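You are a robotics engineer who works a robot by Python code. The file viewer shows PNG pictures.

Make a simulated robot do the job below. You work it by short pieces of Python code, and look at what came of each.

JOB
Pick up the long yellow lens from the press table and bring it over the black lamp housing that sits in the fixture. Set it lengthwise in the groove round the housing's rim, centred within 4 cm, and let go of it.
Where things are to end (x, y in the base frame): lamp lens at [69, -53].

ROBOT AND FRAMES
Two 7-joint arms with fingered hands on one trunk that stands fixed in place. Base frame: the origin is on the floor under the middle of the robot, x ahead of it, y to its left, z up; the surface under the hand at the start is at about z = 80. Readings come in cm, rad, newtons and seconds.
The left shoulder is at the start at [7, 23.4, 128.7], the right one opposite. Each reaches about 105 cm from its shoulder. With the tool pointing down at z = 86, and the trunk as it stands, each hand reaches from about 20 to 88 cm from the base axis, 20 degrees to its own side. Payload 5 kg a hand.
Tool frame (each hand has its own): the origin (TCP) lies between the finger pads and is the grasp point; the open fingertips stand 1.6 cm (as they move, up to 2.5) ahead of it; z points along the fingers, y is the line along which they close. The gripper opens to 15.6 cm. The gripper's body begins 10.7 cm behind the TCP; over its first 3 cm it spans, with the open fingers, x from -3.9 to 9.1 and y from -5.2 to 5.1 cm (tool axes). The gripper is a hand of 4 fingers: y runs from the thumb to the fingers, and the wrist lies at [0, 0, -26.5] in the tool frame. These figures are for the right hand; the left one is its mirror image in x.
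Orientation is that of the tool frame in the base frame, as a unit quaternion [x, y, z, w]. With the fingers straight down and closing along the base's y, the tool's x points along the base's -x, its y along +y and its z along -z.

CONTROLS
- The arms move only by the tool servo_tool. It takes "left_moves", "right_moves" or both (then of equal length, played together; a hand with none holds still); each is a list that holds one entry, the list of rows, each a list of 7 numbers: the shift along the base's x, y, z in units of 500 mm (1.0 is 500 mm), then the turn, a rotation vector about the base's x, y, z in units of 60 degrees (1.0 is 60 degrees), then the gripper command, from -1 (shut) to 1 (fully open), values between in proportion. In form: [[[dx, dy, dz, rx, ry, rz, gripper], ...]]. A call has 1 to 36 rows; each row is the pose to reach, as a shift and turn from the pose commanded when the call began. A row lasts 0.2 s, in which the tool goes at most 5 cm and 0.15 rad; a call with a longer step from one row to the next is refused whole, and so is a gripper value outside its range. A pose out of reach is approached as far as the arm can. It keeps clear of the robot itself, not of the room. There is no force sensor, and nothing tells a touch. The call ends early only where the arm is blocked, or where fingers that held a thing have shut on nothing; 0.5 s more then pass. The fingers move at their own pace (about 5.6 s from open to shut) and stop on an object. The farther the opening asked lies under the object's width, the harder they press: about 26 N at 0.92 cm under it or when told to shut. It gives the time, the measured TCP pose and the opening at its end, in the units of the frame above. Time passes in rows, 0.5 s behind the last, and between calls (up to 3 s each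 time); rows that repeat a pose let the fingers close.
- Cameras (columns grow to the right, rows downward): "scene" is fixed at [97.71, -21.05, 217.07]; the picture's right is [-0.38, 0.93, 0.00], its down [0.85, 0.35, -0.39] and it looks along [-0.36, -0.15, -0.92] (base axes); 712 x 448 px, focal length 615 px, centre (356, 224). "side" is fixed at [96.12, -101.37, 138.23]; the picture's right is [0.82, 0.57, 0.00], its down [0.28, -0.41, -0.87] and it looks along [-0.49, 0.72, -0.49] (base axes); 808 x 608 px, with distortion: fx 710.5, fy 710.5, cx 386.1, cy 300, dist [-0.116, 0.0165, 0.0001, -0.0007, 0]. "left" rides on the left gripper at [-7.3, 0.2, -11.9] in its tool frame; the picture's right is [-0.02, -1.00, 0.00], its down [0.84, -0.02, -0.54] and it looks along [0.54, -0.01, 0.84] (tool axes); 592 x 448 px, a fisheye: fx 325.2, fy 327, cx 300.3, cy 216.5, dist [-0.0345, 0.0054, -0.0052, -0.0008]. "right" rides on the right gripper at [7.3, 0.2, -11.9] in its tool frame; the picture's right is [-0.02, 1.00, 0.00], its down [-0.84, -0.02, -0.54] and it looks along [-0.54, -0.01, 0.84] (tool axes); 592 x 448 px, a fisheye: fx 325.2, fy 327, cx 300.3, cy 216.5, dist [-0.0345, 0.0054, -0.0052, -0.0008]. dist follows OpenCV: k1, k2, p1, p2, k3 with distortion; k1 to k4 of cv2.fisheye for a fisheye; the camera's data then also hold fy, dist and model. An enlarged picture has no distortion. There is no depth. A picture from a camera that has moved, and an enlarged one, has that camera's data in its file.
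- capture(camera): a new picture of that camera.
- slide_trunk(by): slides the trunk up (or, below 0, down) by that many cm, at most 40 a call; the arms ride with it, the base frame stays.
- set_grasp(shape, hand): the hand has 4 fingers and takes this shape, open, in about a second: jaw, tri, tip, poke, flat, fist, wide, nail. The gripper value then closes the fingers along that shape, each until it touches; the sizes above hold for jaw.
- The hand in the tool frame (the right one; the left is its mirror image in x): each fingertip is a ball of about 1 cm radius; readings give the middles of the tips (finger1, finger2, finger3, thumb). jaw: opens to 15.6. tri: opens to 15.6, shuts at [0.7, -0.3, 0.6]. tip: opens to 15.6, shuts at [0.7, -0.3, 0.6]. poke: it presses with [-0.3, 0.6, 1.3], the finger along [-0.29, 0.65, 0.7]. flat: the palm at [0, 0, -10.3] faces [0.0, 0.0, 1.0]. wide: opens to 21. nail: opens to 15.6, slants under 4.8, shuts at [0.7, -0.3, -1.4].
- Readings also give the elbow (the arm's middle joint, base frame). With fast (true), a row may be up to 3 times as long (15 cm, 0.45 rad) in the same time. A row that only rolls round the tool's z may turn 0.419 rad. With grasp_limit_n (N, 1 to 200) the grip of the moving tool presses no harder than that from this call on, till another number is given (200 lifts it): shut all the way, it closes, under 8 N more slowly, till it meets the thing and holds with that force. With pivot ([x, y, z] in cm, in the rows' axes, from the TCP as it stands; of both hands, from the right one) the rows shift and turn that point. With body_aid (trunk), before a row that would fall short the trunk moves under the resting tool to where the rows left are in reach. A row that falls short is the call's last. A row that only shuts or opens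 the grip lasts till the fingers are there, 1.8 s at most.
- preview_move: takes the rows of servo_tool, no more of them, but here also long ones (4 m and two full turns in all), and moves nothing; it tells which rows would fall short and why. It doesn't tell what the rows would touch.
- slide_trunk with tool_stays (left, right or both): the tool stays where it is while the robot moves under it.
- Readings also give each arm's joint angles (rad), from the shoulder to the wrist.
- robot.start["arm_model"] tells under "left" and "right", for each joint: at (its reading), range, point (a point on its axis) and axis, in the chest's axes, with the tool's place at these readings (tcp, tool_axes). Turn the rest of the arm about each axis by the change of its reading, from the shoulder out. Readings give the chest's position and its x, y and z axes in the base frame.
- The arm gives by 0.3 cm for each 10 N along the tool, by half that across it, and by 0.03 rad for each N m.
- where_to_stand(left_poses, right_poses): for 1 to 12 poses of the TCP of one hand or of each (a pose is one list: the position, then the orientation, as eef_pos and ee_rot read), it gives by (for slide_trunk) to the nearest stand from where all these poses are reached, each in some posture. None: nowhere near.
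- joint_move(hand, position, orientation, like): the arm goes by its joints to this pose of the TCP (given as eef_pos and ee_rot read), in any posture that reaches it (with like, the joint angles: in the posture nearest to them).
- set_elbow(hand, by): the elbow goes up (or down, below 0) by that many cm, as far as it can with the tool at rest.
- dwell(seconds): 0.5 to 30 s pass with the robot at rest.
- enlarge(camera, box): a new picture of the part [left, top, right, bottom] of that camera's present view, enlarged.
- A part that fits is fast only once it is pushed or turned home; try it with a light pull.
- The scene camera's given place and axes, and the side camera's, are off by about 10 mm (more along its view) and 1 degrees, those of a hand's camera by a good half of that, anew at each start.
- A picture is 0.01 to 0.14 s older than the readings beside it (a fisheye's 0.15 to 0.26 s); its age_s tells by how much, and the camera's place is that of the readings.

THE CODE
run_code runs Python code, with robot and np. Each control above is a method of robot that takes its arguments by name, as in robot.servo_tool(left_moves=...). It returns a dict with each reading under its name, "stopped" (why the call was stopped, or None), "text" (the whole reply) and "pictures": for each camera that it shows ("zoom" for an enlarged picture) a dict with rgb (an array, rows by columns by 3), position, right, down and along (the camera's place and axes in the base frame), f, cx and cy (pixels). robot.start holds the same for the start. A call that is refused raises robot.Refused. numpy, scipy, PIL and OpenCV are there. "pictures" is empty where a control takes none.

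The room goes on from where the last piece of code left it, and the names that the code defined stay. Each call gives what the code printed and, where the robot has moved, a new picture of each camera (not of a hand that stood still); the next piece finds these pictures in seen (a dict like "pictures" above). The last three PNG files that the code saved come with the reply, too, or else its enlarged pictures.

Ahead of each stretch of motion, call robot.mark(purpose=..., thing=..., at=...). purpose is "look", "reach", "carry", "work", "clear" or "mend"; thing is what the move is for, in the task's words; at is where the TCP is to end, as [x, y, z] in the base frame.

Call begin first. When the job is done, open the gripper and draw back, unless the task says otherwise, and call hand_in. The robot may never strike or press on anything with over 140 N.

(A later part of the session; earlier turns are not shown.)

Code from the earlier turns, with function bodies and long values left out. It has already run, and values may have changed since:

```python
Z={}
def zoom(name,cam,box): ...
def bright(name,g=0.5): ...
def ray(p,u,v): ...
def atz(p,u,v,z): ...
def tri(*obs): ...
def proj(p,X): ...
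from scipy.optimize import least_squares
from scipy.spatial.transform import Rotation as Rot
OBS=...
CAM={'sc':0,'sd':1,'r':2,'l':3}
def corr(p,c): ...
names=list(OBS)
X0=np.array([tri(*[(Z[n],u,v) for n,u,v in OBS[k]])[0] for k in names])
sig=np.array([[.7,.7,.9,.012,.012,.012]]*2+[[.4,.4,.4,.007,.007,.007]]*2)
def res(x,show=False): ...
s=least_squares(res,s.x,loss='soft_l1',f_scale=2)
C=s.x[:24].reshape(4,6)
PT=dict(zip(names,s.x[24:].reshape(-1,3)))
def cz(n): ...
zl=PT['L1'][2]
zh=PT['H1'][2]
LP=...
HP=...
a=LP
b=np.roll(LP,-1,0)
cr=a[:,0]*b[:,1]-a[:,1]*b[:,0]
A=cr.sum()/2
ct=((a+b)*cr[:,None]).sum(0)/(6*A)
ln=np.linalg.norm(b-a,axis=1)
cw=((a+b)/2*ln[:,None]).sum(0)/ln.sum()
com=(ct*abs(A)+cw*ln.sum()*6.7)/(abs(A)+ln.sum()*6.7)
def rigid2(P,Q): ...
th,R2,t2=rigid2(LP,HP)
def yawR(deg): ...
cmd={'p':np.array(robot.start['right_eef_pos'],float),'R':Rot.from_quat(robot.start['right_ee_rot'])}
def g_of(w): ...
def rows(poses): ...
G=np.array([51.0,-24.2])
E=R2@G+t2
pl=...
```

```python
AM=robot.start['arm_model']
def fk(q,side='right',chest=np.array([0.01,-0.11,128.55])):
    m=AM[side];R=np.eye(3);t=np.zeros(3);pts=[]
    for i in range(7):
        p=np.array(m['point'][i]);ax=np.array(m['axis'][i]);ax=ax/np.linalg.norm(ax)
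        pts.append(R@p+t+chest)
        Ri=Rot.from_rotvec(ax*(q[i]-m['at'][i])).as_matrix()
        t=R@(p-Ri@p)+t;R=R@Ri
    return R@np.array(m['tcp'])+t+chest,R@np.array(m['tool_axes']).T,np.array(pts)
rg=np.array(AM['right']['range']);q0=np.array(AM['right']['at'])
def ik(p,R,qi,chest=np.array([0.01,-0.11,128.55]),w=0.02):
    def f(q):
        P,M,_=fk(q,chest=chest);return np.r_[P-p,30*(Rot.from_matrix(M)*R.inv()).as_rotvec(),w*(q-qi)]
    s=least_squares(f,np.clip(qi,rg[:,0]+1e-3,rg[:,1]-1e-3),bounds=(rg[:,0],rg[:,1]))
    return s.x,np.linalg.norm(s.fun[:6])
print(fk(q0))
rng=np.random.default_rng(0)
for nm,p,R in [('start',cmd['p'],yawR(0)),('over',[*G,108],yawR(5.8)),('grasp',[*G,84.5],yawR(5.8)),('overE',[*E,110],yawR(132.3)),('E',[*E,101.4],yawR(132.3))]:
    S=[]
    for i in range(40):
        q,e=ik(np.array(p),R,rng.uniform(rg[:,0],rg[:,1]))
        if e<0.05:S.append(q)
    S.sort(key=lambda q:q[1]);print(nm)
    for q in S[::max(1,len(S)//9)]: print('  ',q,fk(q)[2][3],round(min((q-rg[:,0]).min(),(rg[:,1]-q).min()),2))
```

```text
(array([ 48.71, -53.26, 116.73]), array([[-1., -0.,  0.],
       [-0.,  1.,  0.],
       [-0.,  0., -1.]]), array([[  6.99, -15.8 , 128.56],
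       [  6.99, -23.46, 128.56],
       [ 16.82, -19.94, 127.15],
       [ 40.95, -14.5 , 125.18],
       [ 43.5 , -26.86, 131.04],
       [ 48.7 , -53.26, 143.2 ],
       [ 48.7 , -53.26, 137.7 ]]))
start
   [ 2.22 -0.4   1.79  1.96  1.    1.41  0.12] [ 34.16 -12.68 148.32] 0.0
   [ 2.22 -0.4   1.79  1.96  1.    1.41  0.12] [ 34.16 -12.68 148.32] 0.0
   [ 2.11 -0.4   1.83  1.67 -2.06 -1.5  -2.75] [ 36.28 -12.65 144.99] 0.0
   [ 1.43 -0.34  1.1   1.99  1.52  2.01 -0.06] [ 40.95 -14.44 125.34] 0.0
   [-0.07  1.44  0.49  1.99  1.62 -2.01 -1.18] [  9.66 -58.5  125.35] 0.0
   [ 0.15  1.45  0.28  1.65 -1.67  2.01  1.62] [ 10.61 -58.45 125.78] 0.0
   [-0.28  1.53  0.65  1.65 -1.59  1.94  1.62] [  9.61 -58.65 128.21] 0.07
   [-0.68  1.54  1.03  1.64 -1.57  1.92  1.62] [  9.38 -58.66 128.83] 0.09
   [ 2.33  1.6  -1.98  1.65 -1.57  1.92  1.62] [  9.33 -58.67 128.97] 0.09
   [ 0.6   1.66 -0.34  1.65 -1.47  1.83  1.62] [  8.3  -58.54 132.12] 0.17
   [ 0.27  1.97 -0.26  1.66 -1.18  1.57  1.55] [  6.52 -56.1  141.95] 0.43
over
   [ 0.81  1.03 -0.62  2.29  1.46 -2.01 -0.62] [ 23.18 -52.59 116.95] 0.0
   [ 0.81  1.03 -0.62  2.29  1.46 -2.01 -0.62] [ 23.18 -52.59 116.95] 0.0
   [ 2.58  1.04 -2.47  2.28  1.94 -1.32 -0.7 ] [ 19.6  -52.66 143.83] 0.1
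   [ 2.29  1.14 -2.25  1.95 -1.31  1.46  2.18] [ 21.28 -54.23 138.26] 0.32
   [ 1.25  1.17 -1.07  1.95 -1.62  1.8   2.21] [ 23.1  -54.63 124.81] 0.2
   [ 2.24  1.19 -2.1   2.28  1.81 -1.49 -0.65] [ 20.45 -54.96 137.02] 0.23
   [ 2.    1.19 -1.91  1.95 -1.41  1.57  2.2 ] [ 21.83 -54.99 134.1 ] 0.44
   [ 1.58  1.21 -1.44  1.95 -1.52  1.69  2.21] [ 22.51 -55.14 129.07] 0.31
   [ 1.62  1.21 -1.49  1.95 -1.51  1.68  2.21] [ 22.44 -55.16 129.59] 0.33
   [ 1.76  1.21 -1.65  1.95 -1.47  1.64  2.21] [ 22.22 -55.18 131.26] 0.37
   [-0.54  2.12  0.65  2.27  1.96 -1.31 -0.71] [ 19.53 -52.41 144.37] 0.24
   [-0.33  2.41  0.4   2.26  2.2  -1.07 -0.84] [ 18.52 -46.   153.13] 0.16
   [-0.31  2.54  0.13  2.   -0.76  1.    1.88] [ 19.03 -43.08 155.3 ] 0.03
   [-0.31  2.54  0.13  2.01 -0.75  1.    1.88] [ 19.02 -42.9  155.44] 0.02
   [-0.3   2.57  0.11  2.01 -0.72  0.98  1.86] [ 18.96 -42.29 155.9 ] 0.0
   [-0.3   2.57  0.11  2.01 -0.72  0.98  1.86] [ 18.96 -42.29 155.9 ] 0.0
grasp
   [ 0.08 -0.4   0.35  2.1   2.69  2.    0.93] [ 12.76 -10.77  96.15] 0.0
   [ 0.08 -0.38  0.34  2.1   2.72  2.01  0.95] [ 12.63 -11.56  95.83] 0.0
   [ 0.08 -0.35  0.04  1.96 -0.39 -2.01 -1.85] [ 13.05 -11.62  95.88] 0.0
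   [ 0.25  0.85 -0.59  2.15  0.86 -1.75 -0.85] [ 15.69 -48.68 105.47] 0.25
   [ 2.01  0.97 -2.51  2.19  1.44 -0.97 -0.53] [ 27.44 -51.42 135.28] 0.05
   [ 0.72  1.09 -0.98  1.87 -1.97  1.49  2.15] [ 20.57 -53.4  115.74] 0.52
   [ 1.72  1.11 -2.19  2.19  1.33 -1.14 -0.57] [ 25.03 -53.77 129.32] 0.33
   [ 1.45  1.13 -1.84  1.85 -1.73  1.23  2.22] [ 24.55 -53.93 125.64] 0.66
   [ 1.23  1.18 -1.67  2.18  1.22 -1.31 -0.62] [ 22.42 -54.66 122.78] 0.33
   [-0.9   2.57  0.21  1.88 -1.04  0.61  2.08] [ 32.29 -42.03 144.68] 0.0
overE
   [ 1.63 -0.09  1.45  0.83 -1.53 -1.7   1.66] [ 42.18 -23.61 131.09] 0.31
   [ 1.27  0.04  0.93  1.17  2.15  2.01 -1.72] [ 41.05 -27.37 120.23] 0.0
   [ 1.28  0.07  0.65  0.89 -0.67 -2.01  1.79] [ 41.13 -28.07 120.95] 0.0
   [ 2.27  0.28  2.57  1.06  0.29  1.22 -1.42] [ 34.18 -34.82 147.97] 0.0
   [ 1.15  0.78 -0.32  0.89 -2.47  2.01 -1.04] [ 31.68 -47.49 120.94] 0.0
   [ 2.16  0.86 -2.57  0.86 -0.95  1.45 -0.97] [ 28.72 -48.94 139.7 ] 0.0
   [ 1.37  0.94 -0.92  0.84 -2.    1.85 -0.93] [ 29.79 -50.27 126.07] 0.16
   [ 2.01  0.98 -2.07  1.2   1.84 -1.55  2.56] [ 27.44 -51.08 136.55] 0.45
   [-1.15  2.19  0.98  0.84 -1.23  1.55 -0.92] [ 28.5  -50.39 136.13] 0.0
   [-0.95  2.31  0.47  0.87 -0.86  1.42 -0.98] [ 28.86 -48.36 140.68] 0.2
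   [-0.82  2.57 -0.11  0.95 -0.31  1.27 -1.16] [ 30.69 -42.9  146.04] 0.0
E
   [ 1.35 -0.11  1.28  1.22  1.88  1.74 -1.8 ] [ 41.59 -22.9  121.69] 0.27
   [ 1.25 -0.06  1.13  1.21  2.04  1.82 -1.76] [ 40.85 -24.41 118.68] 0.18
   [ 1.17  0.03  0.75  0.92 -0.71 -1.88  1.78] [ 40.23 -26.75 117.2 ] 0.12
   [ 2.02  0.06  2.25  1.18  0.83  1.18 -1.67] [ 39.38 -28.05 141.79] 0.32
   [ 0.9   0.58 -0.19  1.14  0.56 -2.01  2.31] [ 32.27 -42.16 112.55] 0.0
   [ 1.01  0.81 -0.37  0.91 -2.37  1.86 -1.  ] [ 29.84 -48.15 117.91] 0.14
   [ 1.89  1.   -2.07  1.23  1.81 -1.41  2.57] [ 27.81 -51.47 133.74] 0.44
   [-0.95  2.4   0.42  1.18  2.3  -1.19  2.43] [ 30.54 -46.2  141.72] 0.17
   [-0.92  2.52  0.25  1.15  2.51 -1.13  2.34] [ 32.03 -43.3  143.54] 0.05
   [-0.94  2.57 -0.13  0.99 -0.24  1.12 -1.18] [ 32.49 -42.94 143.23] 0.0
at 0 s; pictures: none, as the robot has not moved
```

```python
sc=corr(robot.start['pictures']['scene'],C[0]);sd=corr(robot.start['pictures']['side'],C[1])
print('column',tri((sc,338,119),(sd,82,388)),'profile',tri((sc,381,124),(sd,135,342)))
def best(p,R,dz,qi):
    ch=np.array([0.01,-0.11,128.55+dz])
    def f(q):
        P,M,_=fk(q,chest=ch);m=np.minimum(q-rg[:,0],rg[:,1]-q)
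        return np.r_[P-p,30*(Rot.from_matrix(M)*R.inv()).as_rotvec(),0.1*np.exp(-m/0.15)]
    s=least_squares(f,qi);q=s.x
    return q,np.linalg.norm(s.fun[:6]),np.minimum(q-rg[:,0],rg[:,1]-q).min(),fk(q,chest=ch)[2][3]
path=[([48.84,-53.18,116.9],0),([49.5,-43,113],2),([50.3,-33,109],4),([51,-27,103],5),([*G,96],5.8),([*G,84.5],5.8),([50.5,-23.5,96],5.8),([51,-24,104],20),([52,-25,109],40),([55,-31,111],65),([62,-42,111],105),([*E,110],132.3),([*E,101.4],132.3),([*E,114],132.3)]
for dz in (18,22,26):
    q=q0.copy();print(dz)
    for p,y in path:
        q,e,m,el=best(np.array(p),yawR(y),dz,q);print('  ',np.array(p),y,q,round(e,2),round(m,2),el)
print(robot.where_to_stand(right_poses=[[*map(float,p),*map(float,yawR(y).as_quat())] for p,y in path[1:13]])['text'])
```

```text
column (array([ 17.24, -59.76,  78.69]), [0.38, 0.38]) profile (array([ 14.79, -48.48,  79.35]), [0.33, 0.33])
18
   [ 48.84 -53.18 116.9 ] 0 [ 1.02 -0.36  1.19  2.04  1.98  1.93  0.06] 0.0 0.04 [ 36.55 -13.79 129.9 ]
   [ 49.5 -43.  113. ] 2 [ 0.62 -0.45  0.89  2.16  2.26  2.07  0.31] 0.0 -0.06 [ 27.68 -10.35 121.17]
   [ 50.3 -33.  109. ] 4 [ 0.3  -0.45  0.59  2.18  2.51  2.1   0.63] 0.01 -0.09 [ 19.17  -9.84 116.38]
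   [ 51 -27 103] 5 [ 0.11 -0.36  0.4   2.1   2.72  2.02  0.9 ] 0.0 -0.01 [ 13.62 -12.25 113.77]
   [ 51.  -24.2  96. ] 5.8 [ 0.01 -0.34  0.35  1.99  2.8   1.87  1.  ] 0.0 0.06 [ 10.52 -12.69 113.15]
   [ 51.  -24.2  84.5] 5.8 [-0.01 -0.36  0.42  1.76  2.82  1.59  1.01] 0.0 0.04 [  9.58 -12.5  113.12]
   [ 50.5 -23.5  96. ] 5.8 [-0.01 -0.35  0.33  2.01  2.8   1.87  1.02] 0.0 0.06 [  9.87 -12.56 113.12]
   [ 51 -24 104] 20 [ 0.09 -0.37  0.33  2.12  2.71  2.04  0.7 ] 0.0 -0.04 [ 13.14 -11.59 113.91]
   [ 52 -25 109] 40 [ 0.22 -0.45  0.38  2.15  2.55  2.12  0.22] 0.01 -0.11 [ 16.89  -9.14 115.87]
   [ 55 -31 111] 65 [ 0.42 -0.46  0.56  2.07  2.44  2.1  -0.38] 0.01 -0.1 [ 22.73  -9.58 118.19]
   [ 62 -42 111] 105 [ 0.76 -0.34  0.87  1.75  2.31  1.96 -1.24] 0.0 0.05 [ 31.97 -14.12 123.46]
   [ 70.73 -54.49 110.  ] 132.3 [ 1.22 -0.09  1.31  1.17  1.99  1.63 -1.76] 0.0 0.31 [ 40.36 -23.52 135.09]
   [ 70.73 -54.49 101.4 ] 132.3 [ 1.03 -0.    1.19  1.03  2.22  1.58 -1.66] 0.0 0.4 [ 37.71 -26.47 129.47]
   [ 70.73 -54.49 114.  ] 132.3 [ 1.33 -0.12  1.38  1.21  1.86  1.64 -1.8 ] 0.0 0.28 [ 41.37 -22.56 138.66]
22
   [ 48.84 -53.18 116.9 ] 0 [ 0.91 -0.35  1.19  2.02  2.11  1.92  0.12] 0.0 0.05 [ 34.53 -14.31 130.5 ]
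   [ 49.5 -43.  113. ] 2 [ 0.51 -0.41  0.87  2.12  2.41  2.04  0.4 ] 0.0 -0.03 [ 24.91 -11.67 122.55]
   [ 50.3 -33.  109. ] 4 [ 0.21 -0.38  0.56  2.12  2.65  2.05  0.73] 0.0 -0.04 [ 16.59 -11.91 118.63]
   [ 51 -27 103] 5 [ 0.06 -0.34  0.4   2.04  2.78  1.94  0.94] 0.0 0.06 [ 12.12 -12.92 117.28]
   [ 51.  -24.2  96. ] 5.8 [-0.01 -0.35  0.37  1.92  2.81  1.77  1.01] 0.0 0.05 [  9.85 -12.58 117.12]
   [ 51.  -24.2  84.5] 5.8 [ 0.   -0.35  0.46  1.66  2.82  1.5   1.01] 0.0 0.04 [  9.95 -12.61 117.12]
   [ 50.5 -23.5  96. ] 5.8 [-0.03 -0.35  0.35  1.93  2.82  1.77  1.02] 0.0 0.05 [  9.19 -12.45 117.11]
   [ 51 -24 104] 20 [ 0.04 -0.34  0.33  2.06  2.77  1.96  0.74] 0.0 0.05 [ 11.56 -12.59 117.3 ]
   [ 52 -25 109] 40 [ 0.14 -0.39  0.36  2.1   2.67  2.06  0.31] 0.0 -0.05 [ 14.8  -11.33 118.36]
   [ 55 -31 111] 65 [ 0.33 -0.39  0.54  2.02  2.57  2.05 -0.3 ] 0.0 -0.05 [ 20.5  -11.5  120.24]
   [ 62 -42 111] 105 [ 0.67 -0.29  0.83  1.7   2.43  1.93 -1.17] 0.0 0.08 [ 30.06 -15.6  125.04]
   [ 70.73 -54.49 110.  ] 132.3 [ 1.12 -0.05  1.25  1.12  2.1   1.62 -1.72] 0.0 0.35 [ 39.15 -24.76 136.11]
   [ 70.73 -54.49 101.4 ] 132.3 [ 0.99  0.04  1.19  0.94  2.27  1.52 -1.62] 0.0 0.44 [ 36.85 -27.85 132.29]
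   [ 70.73 -54.49 114.  ] 132.3 [ 1.22 -0.09  1.31  1.17  1.99  1.63 -1.76] 0.0 0.31 [ 40.36 -23.52 139.09]
26
   [ 48.84 -53.18 116.9 ] 0 [ 0.79 -0.33  1.17  1.98  2.24  1.91  0.19] 0.0 0.08 [ 32.13 -15.07 131.27]
   [ 49.5 -43.  113. ] 2 [ 0.39 -0.36  0.84  2.06  2.55  2.    0.5 ] 0.0 0.0 [ 21.98 -13.34 124.26]
   [ 50.3 -33.  109. ] 4 [ 0.14 -0.34  0.55  2.06  2.74  1.98  0.8 ] 0.0 0.03 [ 14.51 -13.31 121.61]
   [ 51 -27 103] 5 [ 0.03 -0.34  0.42  1.97  2.8   1.84  0.96] 0.0 0.06 [ 11.13 -12.88 121.16]
   [ 51.  -24.2  96. ] 5.8 [-0.01 -0.35  0.4   1.84  2.82  1.68  1.01] 0.0 0.04 [  9.55 -12.5  121.12]
   [ 51.  -24.2  84.5] 5.8 [ 0.02 -0.35  0.5   1.54  2.82  1.4   1.01] 0.0 0.04 [ 10.69 -12.84 121.11]
   [ 50.5 -23.5  96. ] 5.8 [-0.03 -0.36  0.38  1.85  2.82  1.68  1.03] 0.0 0.04 [  8.89 -12.37 121.12]
   [ 51 -24 104] 20 [ 0.01 -0.34  0.34  1.99  2.8   1.87  0.76] 0.0 0.06 [ 10.47 -12.67 121.15]
   [ 52 -25 109] 40 [ 0.09 -0.34  0.35  2.04  2.76  1.98  0.37] 0.0 0.03 [ 13.09 -12.7  121.52]
   [ 55 -31 111] 65 [ 0.26 -0.34  0.51  1.96  2.68  2.   -0.22] 0.0 0.01 [ 18.46 -13.37 122.75]
   [ 62 -42 111] 105 [ 0.59 -0.25  0.79  1.65  2.54  1.88 -1.1 ] 0.0 0.12 [ 28.18 -17.18 127.06]
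   [ 70.73 -54.49 110.  ] 132.3 [ 1.04 -0.01  1.2   1.05  2.21  1.59 -1.67] 0.0 0.39 [ 37.89 -26.24 137.75]
   [ 70.73 -54.49 101.4 ] 132.3 [ 0.98  0.08  1.24  0.83  2.25  1.43 -1.59] 0.0 0.48 [ 36.44 -29.29 136.03]
   [ 70.73 -54.49 114.  ] 132.3 [ 1.12 -0.05  1.25  1.12  2.1   1.62 -1.72] 0.0 0.35 [ 39.15 -24.76 140.11]
by: 0.0
at 0 s; pictures: scene, side
```

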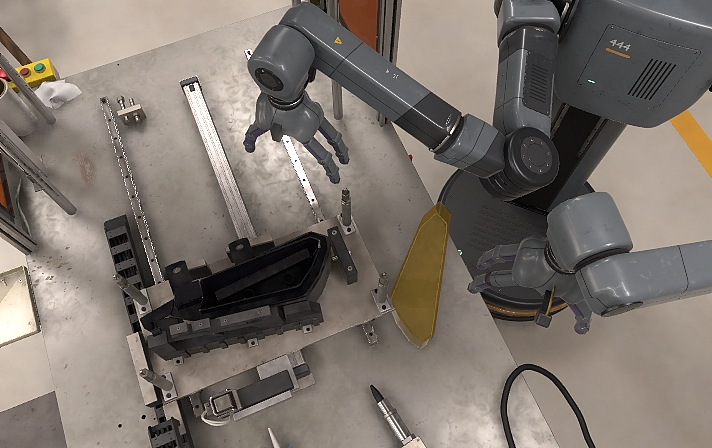

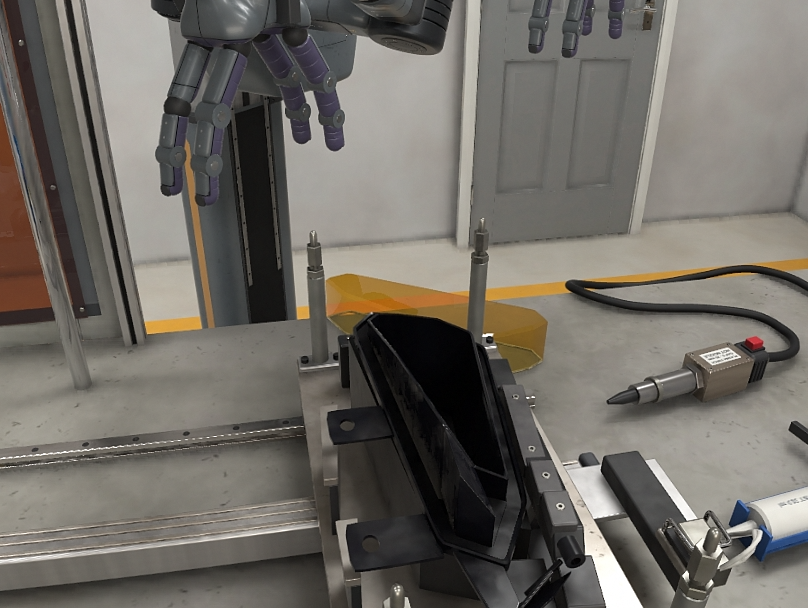

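```python
path=[([48.84,-53.18,116.9],0),([52,-43,112],2),([53,-33,108],4),([52,-27,102],5),([*G,96],5.8),([*G,84.5],5.8),([50.5,-23.2,96],5.8),([51.5,-23,104],20),([53,-25,109],40),([56,-31,111],65),([62,-42,111],105),([*E,110],132.3),([*E,101.4],132.3),([*E,114],132.3)]
for dz in (18,22,24,26):
    print(dz,robot.preview_move(right_moves=rows([(np.array(p)-[0,0,dz],yawR(y),.5) for p,y in path]))['text'])
```

```text
18 right hand would fall short: row 2, 3, 4, 5, 6, 7, 8, 9, 10, 11 (row 2: the arm would meet the robot's body; short by 11.9 cm and 0.035 rad; another posture of the arm reaches the last pose; with body_aid the robot looks for a place from which the rows are in reach)
right fingertips at the last pose, as now bent (base frame): [[65.7, -62.0, 95.4], [62.7, -58.7, 95.4], [75.6, -47.0, 95.4], [78.5, -50.2, 95.4]]
22 right hand would fall short: row 1, 2, 3, 4, 5, 6, 7, 8, 9, 10, 11 (row 1: the arm would meet the robot's body; short by 8.8 cm and 0.0 rad; another posture of the arm reaches the last pose; with body_aid the robot looks for a place from which the rows are in reach)
right fingertips at the last pose, as now bent (base frame): [[65.7, -62.0, 91.4], [62.7, -58.7, 91.4], [75.6, -47.0, 91.4], [78.5, -50.2, 91.4]]
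24 right hand would fall short: row 1, 2, 3, 4, 5, 6, 7, 8, 9, 10, 11 (row 1: the arm would meet the robot's body; short by 12.0 cm and 0.0 rad; another posture of the arm reaches the last pose; with body_aid the robot looks for a place from which the rows are in reach)
right fingertips at the last pose, as now bent (base frame): [[65.7, -62.0, 89.4], [62.7, -58.7, 89.4], [75.6, -47.0, 89.4], [78.5, -50.2, 89.4]]
26 right hand would fall short: row 1, 2, 3, 4, 5, 6, 7, 8, 9, 10, 11 (row 1: the arm would meet the robot's body; short by 11.9 cm and 0.0 rad; another posture of the arm reaches the last pose; with body_aid the robot looks for a place from which the rows are in reach)
right fingertips at the last pose, as now bent (base frame): [[65.7, -62.0, 87.4], [62.7, -58.7, 87.4], [75.6, -47.0, 87.4], [78.5, -50.2, 87.4]]
at 0 s; pictures: scene, side
```

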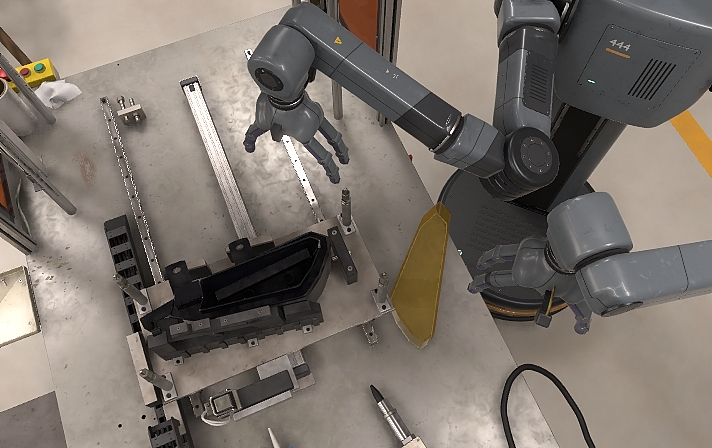

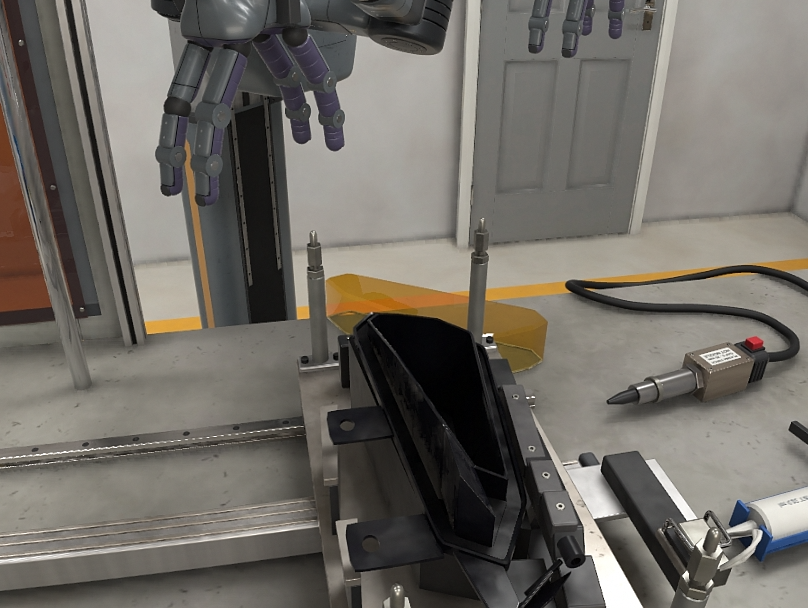

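```python
def ik_el(p,R,dz,qi,q2):
    ch=np.array([0.01,-0.11,128.55+dz])
    def f(q):
        P,M,_=fk(q,chest=ch)
        return np.r_[P-p,30*(Rot.from_matrix(M)*R.inv()).as_rotvec(),1.0*(q[1]-q2)]
    s=least_squares(f,qi);q=s.x
    return q,np.linalg.norm(s.fun[:6]),np.minimum(q-rg[:,0],rg[:,1]-q).min(),fk(q,chest=ch)[2][3]
pathC=[([*G,108],5.8),([*G,96],5.8),([*G,84.5],5.8),([51,-24,104],20),([52,-25,109],40),([55,-31,111],65),([62,-42,111],105),([*E,110],132.3),([*E,101.4],132.3),([*E,114],132.3)]
for nm,qi,off in(('C',[0.25,0.85,-0.59,2.15,0.86,-1.75,2.29],180),('B',[0.3,0.6,-0.5,1.9,-2.5,1.7,2.0],0)):
  for dz in (26,):
    for q2 in (0.15,0.35):
        q=np.array(qi);print(nm,dz,q2)
        for p,y in pathC:
            q,e,m,el=ik_el(np.array(p),yawR(y+off),dz,q,q2);print('  ',np.array(p),y,q,round(e,2),round(m,2),el)
zoom('sc_fr','scene',[300,0,560,165]);zoom('sd_fr','side',[0,0,460,400])
```

```text
C 26 0.15
   [ 51.  -24.2 108. ] 5.8 [ 0.02  0.15 -0.21  2.02  0.17 -2.    1.75] 0.0 0.01 [ 10.76 -28.04 119.78]
   [ 51.  -24.2  96. ] 5.8 [-0.05  0.15 -0.23  1.81  0.14 -1.72  1.73] 0.0 0.29 [  8.27 -27.98 119.59]
   [ 51.  -24.2  84.5] 5.8 [-0.03  0.15 -0.27  1.51  0.14 -1.44  1.73] 0.0 0.55 [  9.04 -27.85 119.61]
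   [ 51 -24 104] 20 [-0.02  0.15 -0.22  1.96  0.15 -1.91  1.49] 0.0 0.1 [  9.58 -28.01 119.67]
   [ 52 -25 109] 40 [ 0.05  0.15 -0.19  2.01  0.17 -2.02  1.13] 0.0 -0.02 [ 12.01 -28.1  119.94]
   [ 55 -31 111] 65 [ 0.15  0.15 -0.06  1.92  0.18 -2.05  0.56] 0.0 -0.05 [ 15.48 -28.51 120.69]
   [ 62 -42 111] 105 [ 0.39  0.15  0.13  1.56  0.09 -1.98 -0.41] 0.0 0.03 [ 23.34 -29.15 123.81]
   [ 70.73 -54.49 110.  ] 132.3 [ 0.88  0.15  0.49  0.83 -0.29 -1.68 -1.2 ] 0.0 0.33 [ 35.52 -30.25 134.93]
   [ 70.73 -54.49 101.4 ] 132.3 [ 0.94  0.15  0.67  0.56 -0.45 -1.44 -1.21] 0.0 0.53 [ 36.25 -30.72 136.23]
   [ 70.73 -54.49 114.  ] 132.3 [ 0.9   0.15  0.47  0.89 -0.28 -1.76 -1.21] 0.0 0.24 [ 35.88 -30.19 135.45]
C 26 0.35
   [ 51.  -24.2 108. ] 5.8 [ 0.03  0.35 -0.3   2.06  0.37 -1.96  1.92] 0.0 0.05 [ 11.27 -34.6  121.36]
   [ 51.  -24.2  96. ] 5.8 [-0.03  0.35 -0.36  1.84  0.32 -1.68  1.89] 0.0 0.33 [  9.17 -34.43 121.09]
   [ 51.  -24.2  84.5] 5.8 [ 0.01  0.35 -0.46  1.54  0.32 -1.4   1.9 ] 0.0 0.6 [ 10.32 -34.14 121.09]
   [ 51 -24 104] 20 [ 0.    0.35 -0.32  1.99  0.35 -1.86  1.66] 0.0 0.14 [ 10.25 -34.54 121.22]
   [ 52 -25 109] 40 [ 0.07  0.35 -0.28  2.04  0.39 -1.98  1.31] 0.0 0.03 [ 12.36 -34.65 121.53]
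   [ 55 -31 111] 65 [ 0.14  0.35 -0.16  1.95  0.41 -2.01  0.74] 0.0 -0.0 [ 14.88 -35.01 122.17]
   [ 62 -42 111] 105 [ 0.35  0.35 -0.02  1.61  0.36 -1.95 -0.23] 0.0 0.06 [ 21.37 -35.45 124.65]
   [ 70.73 -54.49 110.  ] 132.3 [ 0.76  0.35  0.09  0.92  0.19 -1.73 -1.02] 0.0 0.28 [ 32.14 -35.77 133.09]
   [ 70.73 -54.49 101.4 ] 132.3 [ 0.78  0.35  0.03  0.7   0.23 -1.52 -1.02] 0.0 0.49 [ 32.45 -35.59 133.35]
   [ 70.73 -54.49 114.  ] 132.3 [ 0.79  0.35  0.1   0.98  0.18 -1.81 -1.02] 0.0 0.2 [ 32.58 -35.82 133.65]
B 26 0.15
   [ 51.  -24.2 108. ] 5.8 [ 0.02  0.15  0.1   1.97 -2.98  2.    1.43] 0.0 -0.12 [ 10.98 -29.03 119.95]
   [ 51.  -24.2  96. ] 5.8 [-0.05  0.15  0.07  1.76 -2.99  1.71  1.43] 0.0 -0.12 [  8.5  -28.92 119.73]
   [ 51.  -24.2  84.5] 5.8 [-0.03  0.15  0.02  1.46 -2.99  1.44  1.43] 0.0 -0.13 [  9.31 -28.79 119.76]
   [ 51 -24 104] 20 [-0.01  0.15  0.08  1.91 -2.98  1.9   1.19] 0.0 -0.12 [  9.8  -28.98 119.82]
   [ 52 -25 109] 40 [ 0.06  0.15  0.11  1.95 -2.98  2.02  0.82] 0.0 -0.12 [ 12.2  -29.08 120.12]
   [ 55 -31 111] 65 [ 0.16  0.15  0.24  1.87 -3.02  2.05  0.24] 0.0 -0.16 [ 15.51 -29.47 120.85]
   [ 62 -42 111] 105 [ 0.4   0.15  0.43  1.56 -3.18  1.98 -0.73] 0.0 -0.32 [ 23.06 -30.06 123.85]
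   [ 70.73 -54.49 110.  ] 132.3 [ 0.86  0.15  0.83  0.98 -3.66  1.7  -1.51] 0.0 -0.8 [ 34.52 -31.11 133.86]
   [ 70.73 -54.49 101.4 ] 132.3 [ 0.89  0.15  1.    0.79 -3.79  1.48 -1.51] 0.0 -0.93 [ 34.7  -31.45 134.23]
   [ 70.73 -54.49 114.  ] 132.3 [ 0.88  0.15  0.8   1.04 -3.66  1.78 -1.52] 0.0 -0.8 [ 34.98 -31.03 134.45]
B 26 0.35
   [ 51.  -24.2 108. ] 5.8 [ 0.05  0.35 -0.01  1.93 -2.76  1.95  1.61] 0.0 0.06 [ 11.79 -35.47 121.73]
   [ 51.  -24.2  96. ] 5.8 [-0.02  0.35 -0.08  1.72 -2.79  1.67  1.6 ] 0.0 0.07 [  9.72 -35.25 121.42]
   [ 51.  -24.2  84.5] 5.8 [ 0.02  0.35 -0.19  1.43 -2.79  1.39  1.6 ] 0.0 0.07 [ 10.97 -34.93 121.43]
   [ 51 -24 104] 20 [ 0.02  0.35 -0.04  1.87 -2.78  1.85  1.36] 0.0 0.09 [ 10.78 -35.39 121.57]
   [ 52 -25 109] 40 [ 0.08  0.35  0.    1.91 -2.76  1.97  1.  ] 0.0 0.04 [ 12.85 -35.51 121.92]
   [ 55 -31 111] 65 [ 0.15  0.35  0.11  1.83 -2.78  2.    0.42] 0.0 0.0 [ 15.23 -35.86 122.57]
   [ 62 -42 111] 105 [ 0.36  0.35  0.26  1.51 -2.9   1.94 -0.55] 0.0 -0.04 [ 21.44 -36.3  125.04]
   [ 70.73 -54.49 110.  ] 132.3 [ 0.77  0.35  0.47  0.9  -3.24  1.73 -1.33] 0.0 -0.38 [ 31.65 -36.91 133.21]
   [ 70.73 -54.49 101.4 ] 132.3 [ 0.78  0.35  0.51  0.68 -3.28  1.51 -1.33] 0.0 -0.41 [ 31.85 -37.02 133.51]
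   [ 70.73 -54.49 114.  ] 132.3 [ 0.79  0.35  0.47  0.97 -3.25  1.81 -1.33] 0.0 -0.39 [ 32.09 -36.91 133.73]
sc_fr (448, 712, 3) {'position': array([ 97.71, -21.05, 217.07]), 'right': array([-0.38,  0.93,  0.  ]), 'down': array([ 0.85,  0.35, -0.39]), 'along': array([-0.36, -0.15, -0.92]), 'f': 1671.0, 'cx': 155.1, 'cy': 608.2, 'age_s': 0.03}
sd_fr (609, 808, 3) {'position': array([  96.12, -101.37,  138.23]), 'right': array([0.82, 0.57, 0.  ]), 'down': array([ 0.28, -0.41, -0.87]), 'along': array([-0.49,  0.72, -0.49]), 'f': 1026.5, 'cx': 644.5, 'cy': 459.2, 'age_s': 0.028}
at 0 s; pictures: sc_fr.png, sd_fr.png
```

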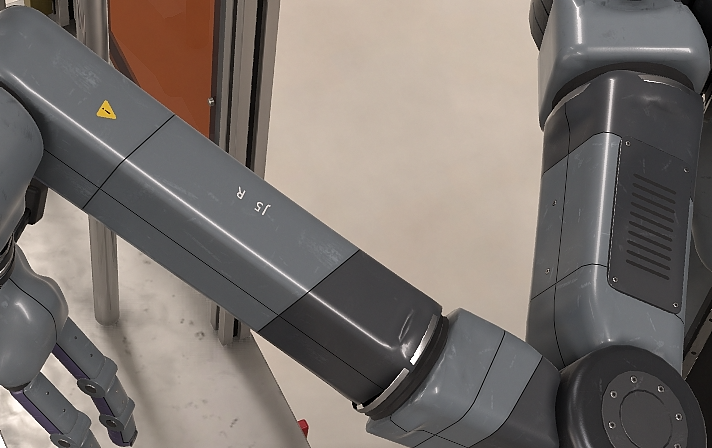

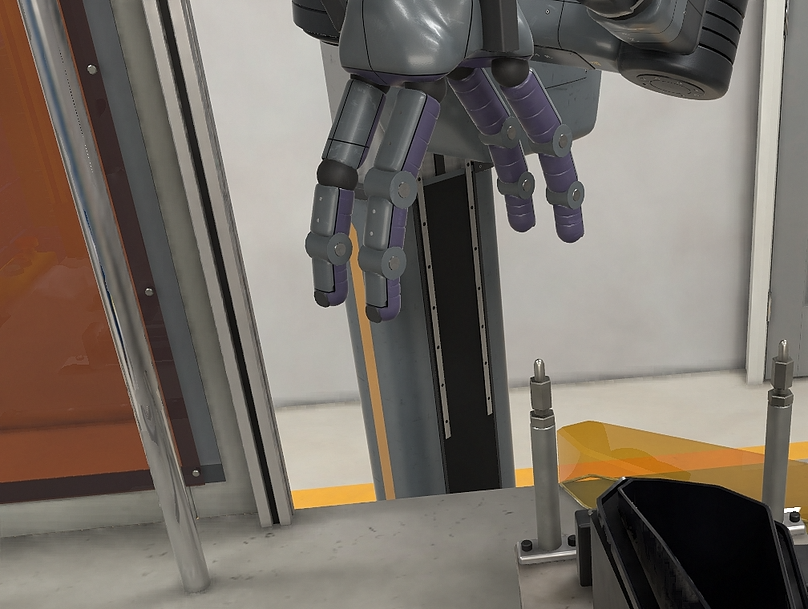

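```python
def swing(qa,qb,dz,show=True):
    ch=np.array([0.01,-0.11,128.55+dz]);A_=fk(qa,chest=ch)[0];B_=fk(qb,chest=ch)[0];mx=0
    for s_ in np.linspace(0,1,11):
        P,M,pts=fk(qa+(qb-qa)*s_,chest=ch);u=np.clip((P-A_)@(B_-A_)/((B_-A_)@(B_-A_)),0,1);d=np.linalg.norm(P-A_-u*(B_-A_));mx=max(mx,d)
        if show: print('   ',P,M[:,2],'el',pts[3],'wr',pts[5],round(d,1))
    return mx
qC=ik_el(np.array([*G,100]),yawR(185.8),26,np.array([0.25,0.85,-0.59,2.15,0.86,-1.75,2.29]),0.15)[0];print(qC);swing(q0,qC,26)
qB=ik_el(np.array([*G,100]),yawR(5.8),26,np.array([0.3,0.6,-0.5,1.9,-2.5,1.7,2.0]),0.35)[0];print(qB);swing(q0,qB,26)
qC2=qC.copy();qC2[6]-=np.pi;print(qC2);swing(q0,qC2,26)
```

```text
[-0.04  0.15 -0.22  1.89  0.14 -1.81  1.73]
    [ 48.71 -53.26 142.73] [ 0.  0. -1.] el [ 40.95 -14.5  151.18] wr [ 48.7  -53.26 169.2 ] 0.0
    [ 42.94 -65.22 145.55] [-0.26 -0.47 -0.84] el [ 40.52 -15.97 146.5 ] wr [ 49.87 -52.66 167.79] 13.6
    [ 40.03 -72.83 155.25] [-0.43 -0.81 -0.41] el [ 39.36 -17.41 141.88] wr [ 51.34 -51.45 166.01] 24.8
    [ 43.16 -73.92 167.6 ] [-0.37 -0.92  0.15] el [ 37.48 -18.81 137.42] wr [ 53.   -49.66 163.68] 32.8
    [ 52.73 -68.21 176.77] [-0.08 -0.79  0.61] el [ 34.91 -20.18 133.24] wr [ 54.72 -47.3  160.65] 37.4
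    [ 65.93 -57.39 177.75] [ 0.36 -0.49  0.79] el [ 31.7  -21.52 129.45] wr [ 56.28 -44.4  156.81] 39.2
    [ 77.83 -44.54 168.52] [ 0.77 -0.13  0.62] el [ 27.91 -22.84 126.15] wr [ 57.38 -41.02 152.08] 39.9
    [ 83.5  -33.05 150.89] [0.97 0.16 0.17] el [ 23.62 -24.15 123.45] wr [ 57.73 -37.22 146.5 ] 40.6
    [ 80.13 -25.49 129.83] [ 0.87  0.29 -0.39] el [ 18.91 -25.43 121.41] wr [ 56.99 -33.08 140.19] 34.1
    [ 68.18 -22.82 111.3 ] [ 0.5   0.22 -0.83] el [ 13.91 -26.72 120.11] wr [ 54.83 -28.7  133.39] 19.1
    [ 51.  -24.2 100. ] [-0.  0. -1.] el [  8.73 -28.01 119.61] wr [ 51.01 -24.21 126.47] 0.0
[-0.01  0.35 -0.06  1.8  -2.79  1.76  1.6 ]
    [ 48.71 -53.26 142.73] [ 0.  0. -1.] el [ 40.95 -14.5  151.18] wr [ 48.7  -53.26 169.2 ] 0.0
    [ 35.83 -56.39 142.81] [-0.49 -0.06 -0.87] el [ 40.68 -16.69 146.54] wr [ 48.73 -54.69 165.87] 13.3
    [ 25.33 -55.46 149.33] [-0.85  0.   -0.53] el [ 39.62 -18.87 141.94] wr [ 47.73 -55.5  163.43] 24.4
    [ 20.73 -50.02 159.18] [-0.97  0.2  -0.11] el [ 37.79 -21.03 137.52] wr [ 46.51 -55.2  162.2 ] 32.6
    [ 23.44 -40.81 167.78] [-0.85  0.47  0.22] el [ 35.25 -23.17 133.43] wr [ 45.97 -53.37 161.83] 37.7
    [ 32.24 -29.78 170.68] [-0.55  0.76  0.35] el [ 32.05 -25.28 129.79] wr [ 46.74 -49.85 161.36] 40.1
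    [ 43.67 -19.56 165.28] [-0.19  0.96  0.22] el [ 28.3  -27.35 126.71] wr [ 48.83 -44.87 159.5 ] 40.9
    [ 53.5  -12.79 151.84] [ 0.07  0.99 -0.13] el [ 24.09 -29.4  124.27] wr [ 51.52 -38.98 155.16] 38.8
    [ 58.36 -11.31 133.43] [ 0.18  0.82 -0.54] el [ 19.55 -31.41 122.56] wr [ 53.61 -33.01 147.83] 30.6
    [ 57.08 -15.52 114.69] [ 0.13  0.47 -0.88] el [ 14.82 -33.39 121.62] wr [ 53.75 -27.83 137.88] 16.7
    [ 51.  -24.2 100. ] [ 0. -0. -1.] el [ 10.03 -35.34 121.47] wr [ 50.99 -24.19 126.47] 0.0
[-0.04  0.15 -0.22  1.89  0.14 -1.81 -1.41]
    [ 48.71 -53.26 142.73] [ 0.  0. -1.] el [ 40.95 -14.5  151.18] wr [ 48.7  -53.26 169.2 ] 0.0
    [ 42.95 -65.22 145.54] [-0.26 -0.47 -0.84] el [ 40.52 -15.97 146.5 ] wr [ 49.87 -52.66 167.79] 13.6
    [ 40.03 -72.83 155.25] [-0.43 -0.81 -0.41] el [ 39.36 -17.41 141.88] wr [ 51.34 -51.45 166.01] 24.8
    [ 43.17 -73.92 167.59] [-0.37 -0.92  0.15] el [ 37.48 -18.81 137.42] wr [ 53.   -49.66 163.68] 32.8
    [ 52.73 -68.21 176.76] [-0.08 -0.79  0.61] el [ 34.91 -20.18 133.24] wr [ 54.72 -47.3  160.65] 37.4
    [ 65.93 -57.4  177.75] [ 0.36 -0.49  0.79] el [ 31.7  -21.52 129.45] wr [ 56.28 -44.4  156.81] 39.2
    [ 77.83 -44.55 168.51] [ 0.77 -0.13  0.62] el [ 27.91 -22.84 126.15] wr [ 57.38 -41.02 152.08] 39.9
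    [ 83.5  -33.06 150.89] [0.97 0.16 0.17] el [ 23.62 -24.15 123.45] wr [ 57.73 -37.22 146.5 ] 40.6
    [ 80.14 -25.5  129.83] [ 0.87  0.29 -0.39] el [ 18.91 -25.43 121.41] wr [ 56.99 -33.08 140.19] 34.1
    [ 68.19 -22.83 111.31] [ 0.5   0.22 -0.83] el [ 13.91 -26.72 120.11] wr [ 54.83 -28.7  133.39] 19.1
    [ 51.01 -24.21 100.  ] [-0.  0. -1.] el [  8.73 -28.01 119.61] wr [ 51.01 -24.21 126.47] 0.0
at 0 s; pictures: none, as the robot has not moved
```

```python
from scipy.optimize import minimize
m_=AM['right'];AX=np.array(m_['axis']);AX/=np.linalg.norm(AX,axis=1)[:,None];PP=np.array(m_['point']);AT=np.array(m_['at'])
KK=np.array([[[0,-a[2],a[1]],[a[2],0,-a[0]],[-a[1],a[0],0]] for a in AX])
def fkv(Q,dz):
    n=len(Q);R=np.tile(np.eye(3),(n,1,1));t=np.zeros((n,3));pts=[];ch=np.array([0.01,-0.11,128.55+dz])
    for i in range(7):
        pts.append(R@PP[i]+t+ch);a=(Q[:,i]-AT[i])[:,None,None]
        Ri=np.eye(3)+np.sin(a)*KK[i]+(1-np.cos(a))*(KK[i]@KK[i])
        t=np.einsum('nij,nj->ni',R,PP[i]-Ri@PP[i])+t;R=R@Ri
    return R@np.array(m_['tcp'])+t+ch,R@np.array(m_['tool_axes']).T,np.stack(pts,1)
SS=np.linspace(0,1,21)[:,None]
def leg(qa,qb,dz):
    P,M,pts=fkv(qa+(qb-qa)*SS,dz);d=P[-1]-P[0];u=np.clip((P-P[0])@d/(d@d),0,1)
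    dev=np.linalg.norm(P-P[0]-u[:,None]*d,axis=1).max();sink=min(P[0,2],P[-1,2])-P[:,2].min()
    L=np.linalg.norm(np.diff(P,axis=0),axis=1).sum()
    ang=np.arccos(np.clip((np.einsum('nij,nij->n',M[1:],M[:-1])-1)/2,-1,1)).sum()
    return dict(P=P,M=M,pts=pts,dev=dev,sink=sink,L=L,ang=ang)
def pen(l,zmin=113):
    P=l['P'];zm=np.where(P[:,1]<-27,zmin,zmin-(P[:,1]+27)*3)
    return 5*max(0,l['dev']-16)**2+5*max(0,l['sink']-2)**2+(np.maximum(0,zm-P[:,2])**2).sum()+(np.maximum(0,-31-l['pts'][:,3,1])**2).sum()+(np.maximum(0,115-l['pts'][:,5,2])**2).sum()
def showleg(l):
    print({k:round(float(l[k]),1) for k in('dev','sink','L','ang')})
    for i in range(0,21,4): print('    ',l['P'][i],l['M'][i][:,2],'el',l['pts'][i,3],'wr',l['pts'][i,5])
def tiltR(yaw,tilt,az=0): return Rot.from_rotvec(np.radians(tilt)*np.array([np.sin(np.radians(az)),-np.cos(np.radians(az)),0]))*yawR(yaw)
bnds=[(-0.9,1.5),(0.0,0.4),(-1,1.5),(0.6,2.35),(-1,2.7),(-1.9,1.9),(-2,2.5)]
OPT={}
for nm,dz,qe in(('opt2',26,ik_el(np.array([*G,105]),yawR(185.8),26,qC,0.15)[0]),('opt2t',26,ik_el(np.array([54,-25,110]),tiltR(185.8,35),26,qC,0.15)[0]),('opt5',0,ik_el(np.array([54,-25,110]),tiltR(185.8,55),0,qC,0.15)[0])):
    def cost(q):
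        a=leg(q0,q,dz);b=leg(q,qe,dz);return a['L']+b['L']+12*(a['ang']+b['ang'])+pen(a)+pen(b)+6*(np.linalg.norm(q-q0)+np.linalg.norm(q-qe))
    r=min((minimize(cost,(q0+qe)/2+rng.normal(0,.3,7),bounds=bnds) for _ in range(4)),key=lambda r:r.fun)
    OPT[nm]=(r.x,qe);print(nm,r.fun,r.x,qe);showleg(leg(q0,r.x,dz));showleg(leg(r.x,qe,dz))
```

```text
opt2 241.5794458645233 [-0.44  0.   -0.26  2.06  1.04  0.38  0.9 ] [-0.01  0.15 -0.21  1.98  0.15 -1.93  1.74]
{'dev': 16.2, 'sink': 0.0, 'L': 90.5, 'ang': 3.6}
     [ 48.71 -53.26 142.73] [ 0.  0. -1.] el [ 40.95 -14.5  151.18] wr [ 48.7  -53.26 169.2 ]
     [ 42.72 -64.05 143.62] [-0.35 -0.55 -0.76] el [ 38.09 -16.35 139.49] wr [ 52.08 -49.59 163.71]
     [ 44.76 -66.99 150.29] [-0.41 -0.9  -0.17] el [ 31.08 -18.04 129.36] wr [ 55.56 -43.26 154.86]
     [ 55.55 -59.44 151.94] [-0.02 -0.93  0.37] el [ 20.65 -19.61 122.26] wr [ 56.12 -34.88 142.09]
     [ 65.87 -42.   140.87] [ 0.58 -0.63  0.51] el [  8.08 -21.11 119.37] wr [ 50.54 -25.23 127.29]
     [ 62.93 -18.41 120.11] [ 0.97 -0.12  0.21] el [ -4.95 -22.62 121.37] wr [ 37.24 -15.24 114.55]
{'dev': 16.2, 'sink': 1.6, 'L': 45.9, 'ang': 2.3}
     [ 62.93 -18.41 120.11] [ 0.97 -0.12  0.21] el [ -4.95 -22.62 121.37] wr [ 37.24 -15.24 114.55]
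     [ 65.82  -9.46 118.86] [0.95 0.3  0.07] el [ -2.08 -23.7  120.46] wr [ 40.62 -17.35 116.97]
     [ 65.08  -4.99 113.64] [ 0.81  0.54 -0.24] el [  0.85 -24.79 119.84] wr [ 43.76 -19.35 119.95]
     [ 62.01  -6.89 107.34] [ 0.58  0.54 -0.61] el [  3.84 -25.87 119.5 ] wr [ 46.58 -21.18 123.42]
     [ 57.26 -14.35 103.6 ] [ 0.31  0.32 -0.89] el [  6.84 -26.95 119.45] wr [ 49.01 -22.81 127.29]
     [ 51.  -24.2 105. ] [-0.  0. -1.] el [  9.82 -28.03 119.69] wr [ 51.01 -24.21 131.47]
opt2t 198.2908852360598 [-0.62  0.    0.28  2.18  1.29  0.99  0.75] [-0.37  0.15 -0.18  2.27 -0.07 -1.29  1.71]
{'dev': 16.1, 'sink': 0.0, 'L': 42.6, 'ang': 2.7}
     [ 48.71 -53.26 142.73] [ 0.  0. -1.] el [ 40.95 -14.5  151.18] wr [ 48.7  -53.26 169.2 ]
     [ 40.03 -61.77 136.4 ] [-0.39 -0.35 -0.85] el [ 37.41 -16.57 138.07] wr [ 50.24 -52.43 158.97]
     [ 33.95 -67.46 136.16] [-0.61 -0.65 -0.45] el [ 28.83 -18.58 127.28] wr [ 50.09 -50.22 148.12]
     [ 33.46 -69.31 137.25] [-0.52 -0.85  0.03] el [ 16.52 -20.55 120.71] wr [ 47.34 -46.79 136.45]
     [ 36.97 -66.8  134.18] [-0.14 -0.92  0.36] el [  2.47 -22.48 119.58] wr [ 40.73 -42.37 124.72]
     [ 39.05 -59.97 124.38] [ 0.36 -0.86  0.36] el [-10.94 -24.36 124.18] wr [ 29.47 -37.22 114.84]
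{'dev': 16.0, 'sink': 0.0, 'L': 61.0, 'ang': 2.4}
     [ 39.05 -59.97 124.38] [ 0.36 -0.86  0.36] el [-10.94 -24.36 124.18] wr [ 29.47 -37.22 114.84]
     [ 52.99 -48.79 127.43] [ 0.78 -0.5   0.38] el [ -9.3  -25.12 123.31] wr [ 32.42 -35.43 117.48]
     [ 60.83 -35.65 125.68] [ 0.98 -0.09  0.19] el [ -7.64 -25.88 122.54] wr [ 34.95 -33.34 120.64]
     [ 62.58 -25.84 120.03] [ 0.97  0.19 -0.16] el [ -5.96 -26.63 121.89] wr [ 36.93 -30.9  124.17]
     [ 59.76 -22.41 113.58] [ 0.81  0.22 -0.54] el [ -4.27 -27.38 121.35] wr [ 38.25 -28.12 127.92]
     [ 54. -25. 110.] [ 0.57  0.   -0.82] el [ -2.58 -28.14 120.92] wr [ 38.82 -25.01 131.69]
opt5 206.0259450502631 [1.21 0.   0.65 0.6  0.4  1.34 0.72] [-0.2   0.15 -0.2   2.67 -0.12 -1.51  1.69]
{'dev': 10.0, 'sink': 0.0, 'L': 40.8, 'ang': 2.3}
     [ 48.71 -53.26 116.73] [ 0.  0. -1.] el [ 40.95 -14.5  125.18] wr [ 48.7  -53.26 143.2 ]
     [ 50.13 -58.71 118.13] [-0.32 -0.25 -0.91] el [ 41.3  -16.7  123.85] wr [ 58.69 -51.98 142.25]
     [ 52.83 -63.59 121.86] [-0.55 -0.53 -0.64] el [ 41.45 -18.9  122.5 ] wr [ 67.41 -49.54 138.91]
     [ 58.15 -66.66 126.73] [-0.61 -0.76 -0.24] el [ 41.41 -21.1  121.16] wr [ 74.27 -46.66 133.11]
     [ 66.56 -66.87 130.35] [-0.46 -0.86  0.2 ] el [ 41.18 -23.29 119.83] wr [ 78.76 -43.97 125.12]
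     [ 77.07 -63.92 129.89] [-0.13 -0.83  0.54] el [ 40.76 -25.46 118.53] wr [ 80.49 -41.96 115.5 ]
{'dev': 16.1, 'sink': 0.0, 'L': 70.9, 'ang': 2.4}
     [ 77.07 -63.92 129.89] [-0.13 -0.83  0.54] el [ 40.76 -25.46 118.53] wr [ 80.49 -41.96 115.5 ]
     [ 81.26 -64.4  134.42] [ 0.29 -0.62  0.73] el [ 36.79 -26.04 109.84] wr [ 73.47 -47.98 115.17]
     [ 84.53 -55.21 133.79] [ 0.71 -0.34  0.62] el [ 30.56 -26.58 102.49] wr [ 65.83 -46.22 117.35]
     [ 82.38 -42.18 126.73] [ 0.96 -0.12  0.27] el [ 22.5  -27.09  97.08] wr [ 57.09 -39.01 119.61]
     [ 71.94 -30.97 117.18] [ 0.98 -0.02 -0.17] el [ 13.18 -27.58  94.07] wr [ 45.87 -30.48 121.73]
     [ 54. -25. 110.] [ 0.82  0.   -0.57] el [  3.32 -28.08  93.77] wr [ 32.32 -25.01 125.19]
at 0 s; pictures: none, as the robot has not moved
```

```python
HS=np.array([[sx*2.2,sy*8.8,0.6,1.3] for sx in(1,-1) for sy in(1,-1)]+[[sx*2.2,sy*7,-6,2] for sx in(1,-1) for sy in(1,-1)]+[[0,0,-13,5.8],[7.3,0,-12.5,2.8],[0,0,-20,5.5],[0,0,-26.5,7.5]])
def segd(X,a,b):
    a=np.array(a,float);b=np.array(b,float);d=b-a;u=np.clip((X-a)@d/(d@d),0,1);return np.linalg.norm(X-a-u[...,None]*d,axis=-1)
ROOM=[([61.4,-30.2,85],[61.4,-30.2,104],1.3),([47.2,-44.3,85],[47.2,-44.3,104],1.3),([59,-48,94],[79,-65,98],5),([66,-47,94],[84,-62,95],5),([14,-49,80],[14,-49,200],3.2),([17.2,-59.8,80],[17.2,-59.8,200],2),([36,-26,82],[62,-22,82],5)]
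def clear(P,M,pts,dz):
    X=P[:,None]+np.einsum('nij,kj->nki',M,HS[:,:3]);r=HS[:,3]
    fa=np.stack([pts[:,3]+(pts[:,5]-pts[:,3])*u for u in(0,.25,.5,.75)],1);X=np.concatenate([X,fa],1);r=np.r_[r,8,6.5,6,6]
    ob=ROOM+[([61.4,-14,123+dz],[61.4,-8,135+dz],4),([61.4,-5.4,134+dz],[61.4,-5.4,150+dz],7.5),([61.4,3,123+dz],[61.4,-3,135+dz],4)]
    return np.stack([(segd(X,a,b)-r-rr).min(1) for a,b,rr in ob],1)
Pg=np.array([*G,96]);Mg=yawR(185.8).as_matrix()
def cost(x,dz,show=False):
    qa,qb=x[:7],x[7:];c=0
    for s_,e_ in((q0,qa),(qa,qb)):
        l=leg(s_,e_,dz);cl=clear(l['P'],l['M'],l['pts'],dz)
        need=np.array([4,4,4,4,9,8,5,6,6,6])
        c+=l['L']+10*l['ang']+5*np.linalg.norm(e_-s_)+5*max(0,l['dev']-16)**2+5*max(0,l['sink']-2.5)**2+(np.maximum(0,need-cl)**2).sum()
        if show: showleg(l);print('   clear',cl.min(0))
    c+=np.linalg.norm(l['P'][-1]-Pg)+15*np.arccos(np.clip(((l['M'][-1]*Mg).sum()-1)/2,-1,1))
    return c
b2=[(-0.6,1.5),(0.0,0.3),(-1,1.5),(0.6,2.3),(-1,2.7),(-1.9,1.9),(-2,2.5),(-0.6,1.5),(0.1,0.2),(-1,1.5),(0.6,2.35),(-1,1.0),(-1.85,-1.1),(-2,2.5)]
for dz in(0,26):
    x0=np.array([0.1,0.05,0.5,2.0,2.2,0.8,0.5, 0,0.15,-0.1,2.2,0.5,-1.1,1.5])
    r=min((minimize(cost,x0+rng.normal(0,.15,14),args=(dz,),bounds=b2) for _ in range(3)),key=lambda r:r.fun)
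    OPT[dz]=r.x;print(dz,r.fun,r.x[:7],r.x[7:]);cost(r.x,dz,True)
```

```text
0 190.68395203361166 [0.64 0.   0.09 1.59 1.26 1.56 0.44] [-0.06  0.1   0.31  2.35  0.75 -1.1   1.18]
{'dev': 10.0, 'sink': 0.0, 'L': 28.8, 'ang': 1.8}
     [ 48.71 -53.26 116.73] [ 0.  0. -1.] el [ 40.95 -14.5  125.18] wr [ 48.7  -53.26 143.2 ]
     [ 48.08 -58.37 119.13] [-0.18 -0.29 -0.94] el [ 40.58 -16.5  120.32] wr [ 52.82 -50.77 144.03]
     [ 49.   -61.45 122.48] [-0.33 -0.55 -0.76] el [ 39.36 -18.41 115.46] wr [ 57.83 -46.78 142.68]
     [ 51.97 -62.   125.68] [-0.42 -0.77 -0.48] el [ 37.28 -20.24 110.76] wr [ 63.02 -41.62 138.45]
     [ 56.94 -59.79 127.27] [-0.39 -0.91 -0.14] el [ 34.37 -22.02 106.36] wr [ 67.36 -35.75 131.04]
     [ 63.14 -54.84 125.76] [-0.25 -0.95  0.2 ] el [ 30.68 -23.76 102.41] wr [ 69.67 -29.72 120.56]
   clear [ 4.98  9.55 15.54 16.85 19.05 20.27  8.21  5.92  8.56 13.17]
{'dev': 16.1, 'sink': 0.0, 'L': 51.0, 'ang': 2.6}
     [ 63.14 -54.84 125.76] [-0.25 -0.95  0.2 ] el [ 30.68 -23.76 102.41] wr [ 69.67 -29.72 120.56]
     [ 67.23 -55.11 132.73] [ 0.09 -0.83  0.55] el [ 26.73 -24.61  99.34] wr [ 64.92 -33.18 118.08]
     [ 71.41 -49.97 135.67] [ 0.45 -0.52  0.73] el [ 22.38 -25.45  96.87] wr [ 59.58 -36.18 116.42]
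     [ 74.06 -42.33 132.31] [ 0.76 -0.14  0.63] el [ 17.72 -26.29  95.06] wr [ 53.82 -38.58 115.67]
     [ 72.93 -35.65 122.95] [0.95 0.17 0.27] el [ 12.84 -27.13  93.96] wr [ 47.84 -40.23 115.85]
     [ 66.1  -32.48 110.64] [ 0.92  0.32 -0.24] el [  7.87 -27.96  93.58] wr [ 41.86 -41.05 116.95]
   clear [ 3.8   3.74 10.38  9.3   8.22 18.43  6.64  5.92 13.97 19.94]
26 178.10971066668586 [-0.22  0.   -0.06  1.56  0.83  1.43  0.76] [-0.46  0.1   0.1   2.12  0.46 -1.1   1.36]
{'dev': 10.7, 'sink': 0.0, 'L': 41.4, 'ang': 2.9}
     [ 48.71 -53.26 142.73] [ 0.  0. -1.] el [ 40.95 -14.5  151.18] wr [ 48.7  -53.26 169.2 ]
     [ 44.47 -59.05 139.91] [-0.4  -0.33 -0.85] el [ 38.68 -16.44 140.73] wr [ 55.12 -50.24 162.49]
     [ 43.27 -61.87 139.55] [-0.65 -0.62 -0.45] el [ 33.06 -18.26 131.36] wr [ 60.35 -45.45 151.36]
     [ 46.   -60.64 137.9 ] [-0.59 -0.81  0.07] el [ 24.55 -19.98 124.15] wr [ 61.55 -39.31 135.96]
     [ 50.23 -54.79 131.1 ] [-0.22 -0.85  0.49] el [ 13.97 -21.64 120.02] wr [ 55.93 -32.38 118.22]
     [ 50.58 -44.47 117.85] [ 0.33 -0.72  0.61] el [  2.42 -23.27 119.57] wr [ 41.86 -25.3  101.8 ]
   clear [ 3.96  3.94 13.36 16.22 15.44 19.15  7.28  8.5   8.56 13.17]
{'dev': 16.0, 'sink': 0.0, 'L': 44.7, 'ang': 2.3}
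     [ 50.58 -44.47 117.85] [ 0.33 -0.72  0.61] el [  2.42 -23.27 119.57] wr [ 41.86 -25.3  101.8 ]
     [ 59.95 -41.69 117.65] [ 0.71 -0.52  0.48] el [  0.75 -24.07 119.84] wr [ 41.24 -27.87 105.02]
     [ 65.37 -36.59 114.56] [ 0.94 -0.24  0.23] el [ -0.9  -24.88 120.2 ] wr [ 40.4  -30.23 108.51]
     [ 65.64 -31.51 109.26] [ 0.99  0.03 -0.11] el [ -2.52 -25.68 120.65] wr [ 39.35 -32.33 112.26]
     [ 60.56 -28.46 103.4 ] [ 0.85  0.21 -0.48] el [ -4.12 -26.49 121.21] wr [ 38.1  -34.1  116.23]
     [ 50.94 -28.39  99.27] [ 0.54  0.27 -0.8 ] el [ -5.68 -27.29 121.85] wr [ 36.66 -35.51 120.39]
   clear [ 3.82  3.94  6.01  6.19  8.46 19.8   7.28 29.05 39.37 39.31]
at 0 s; pictures: none, as the robot has not moved
```

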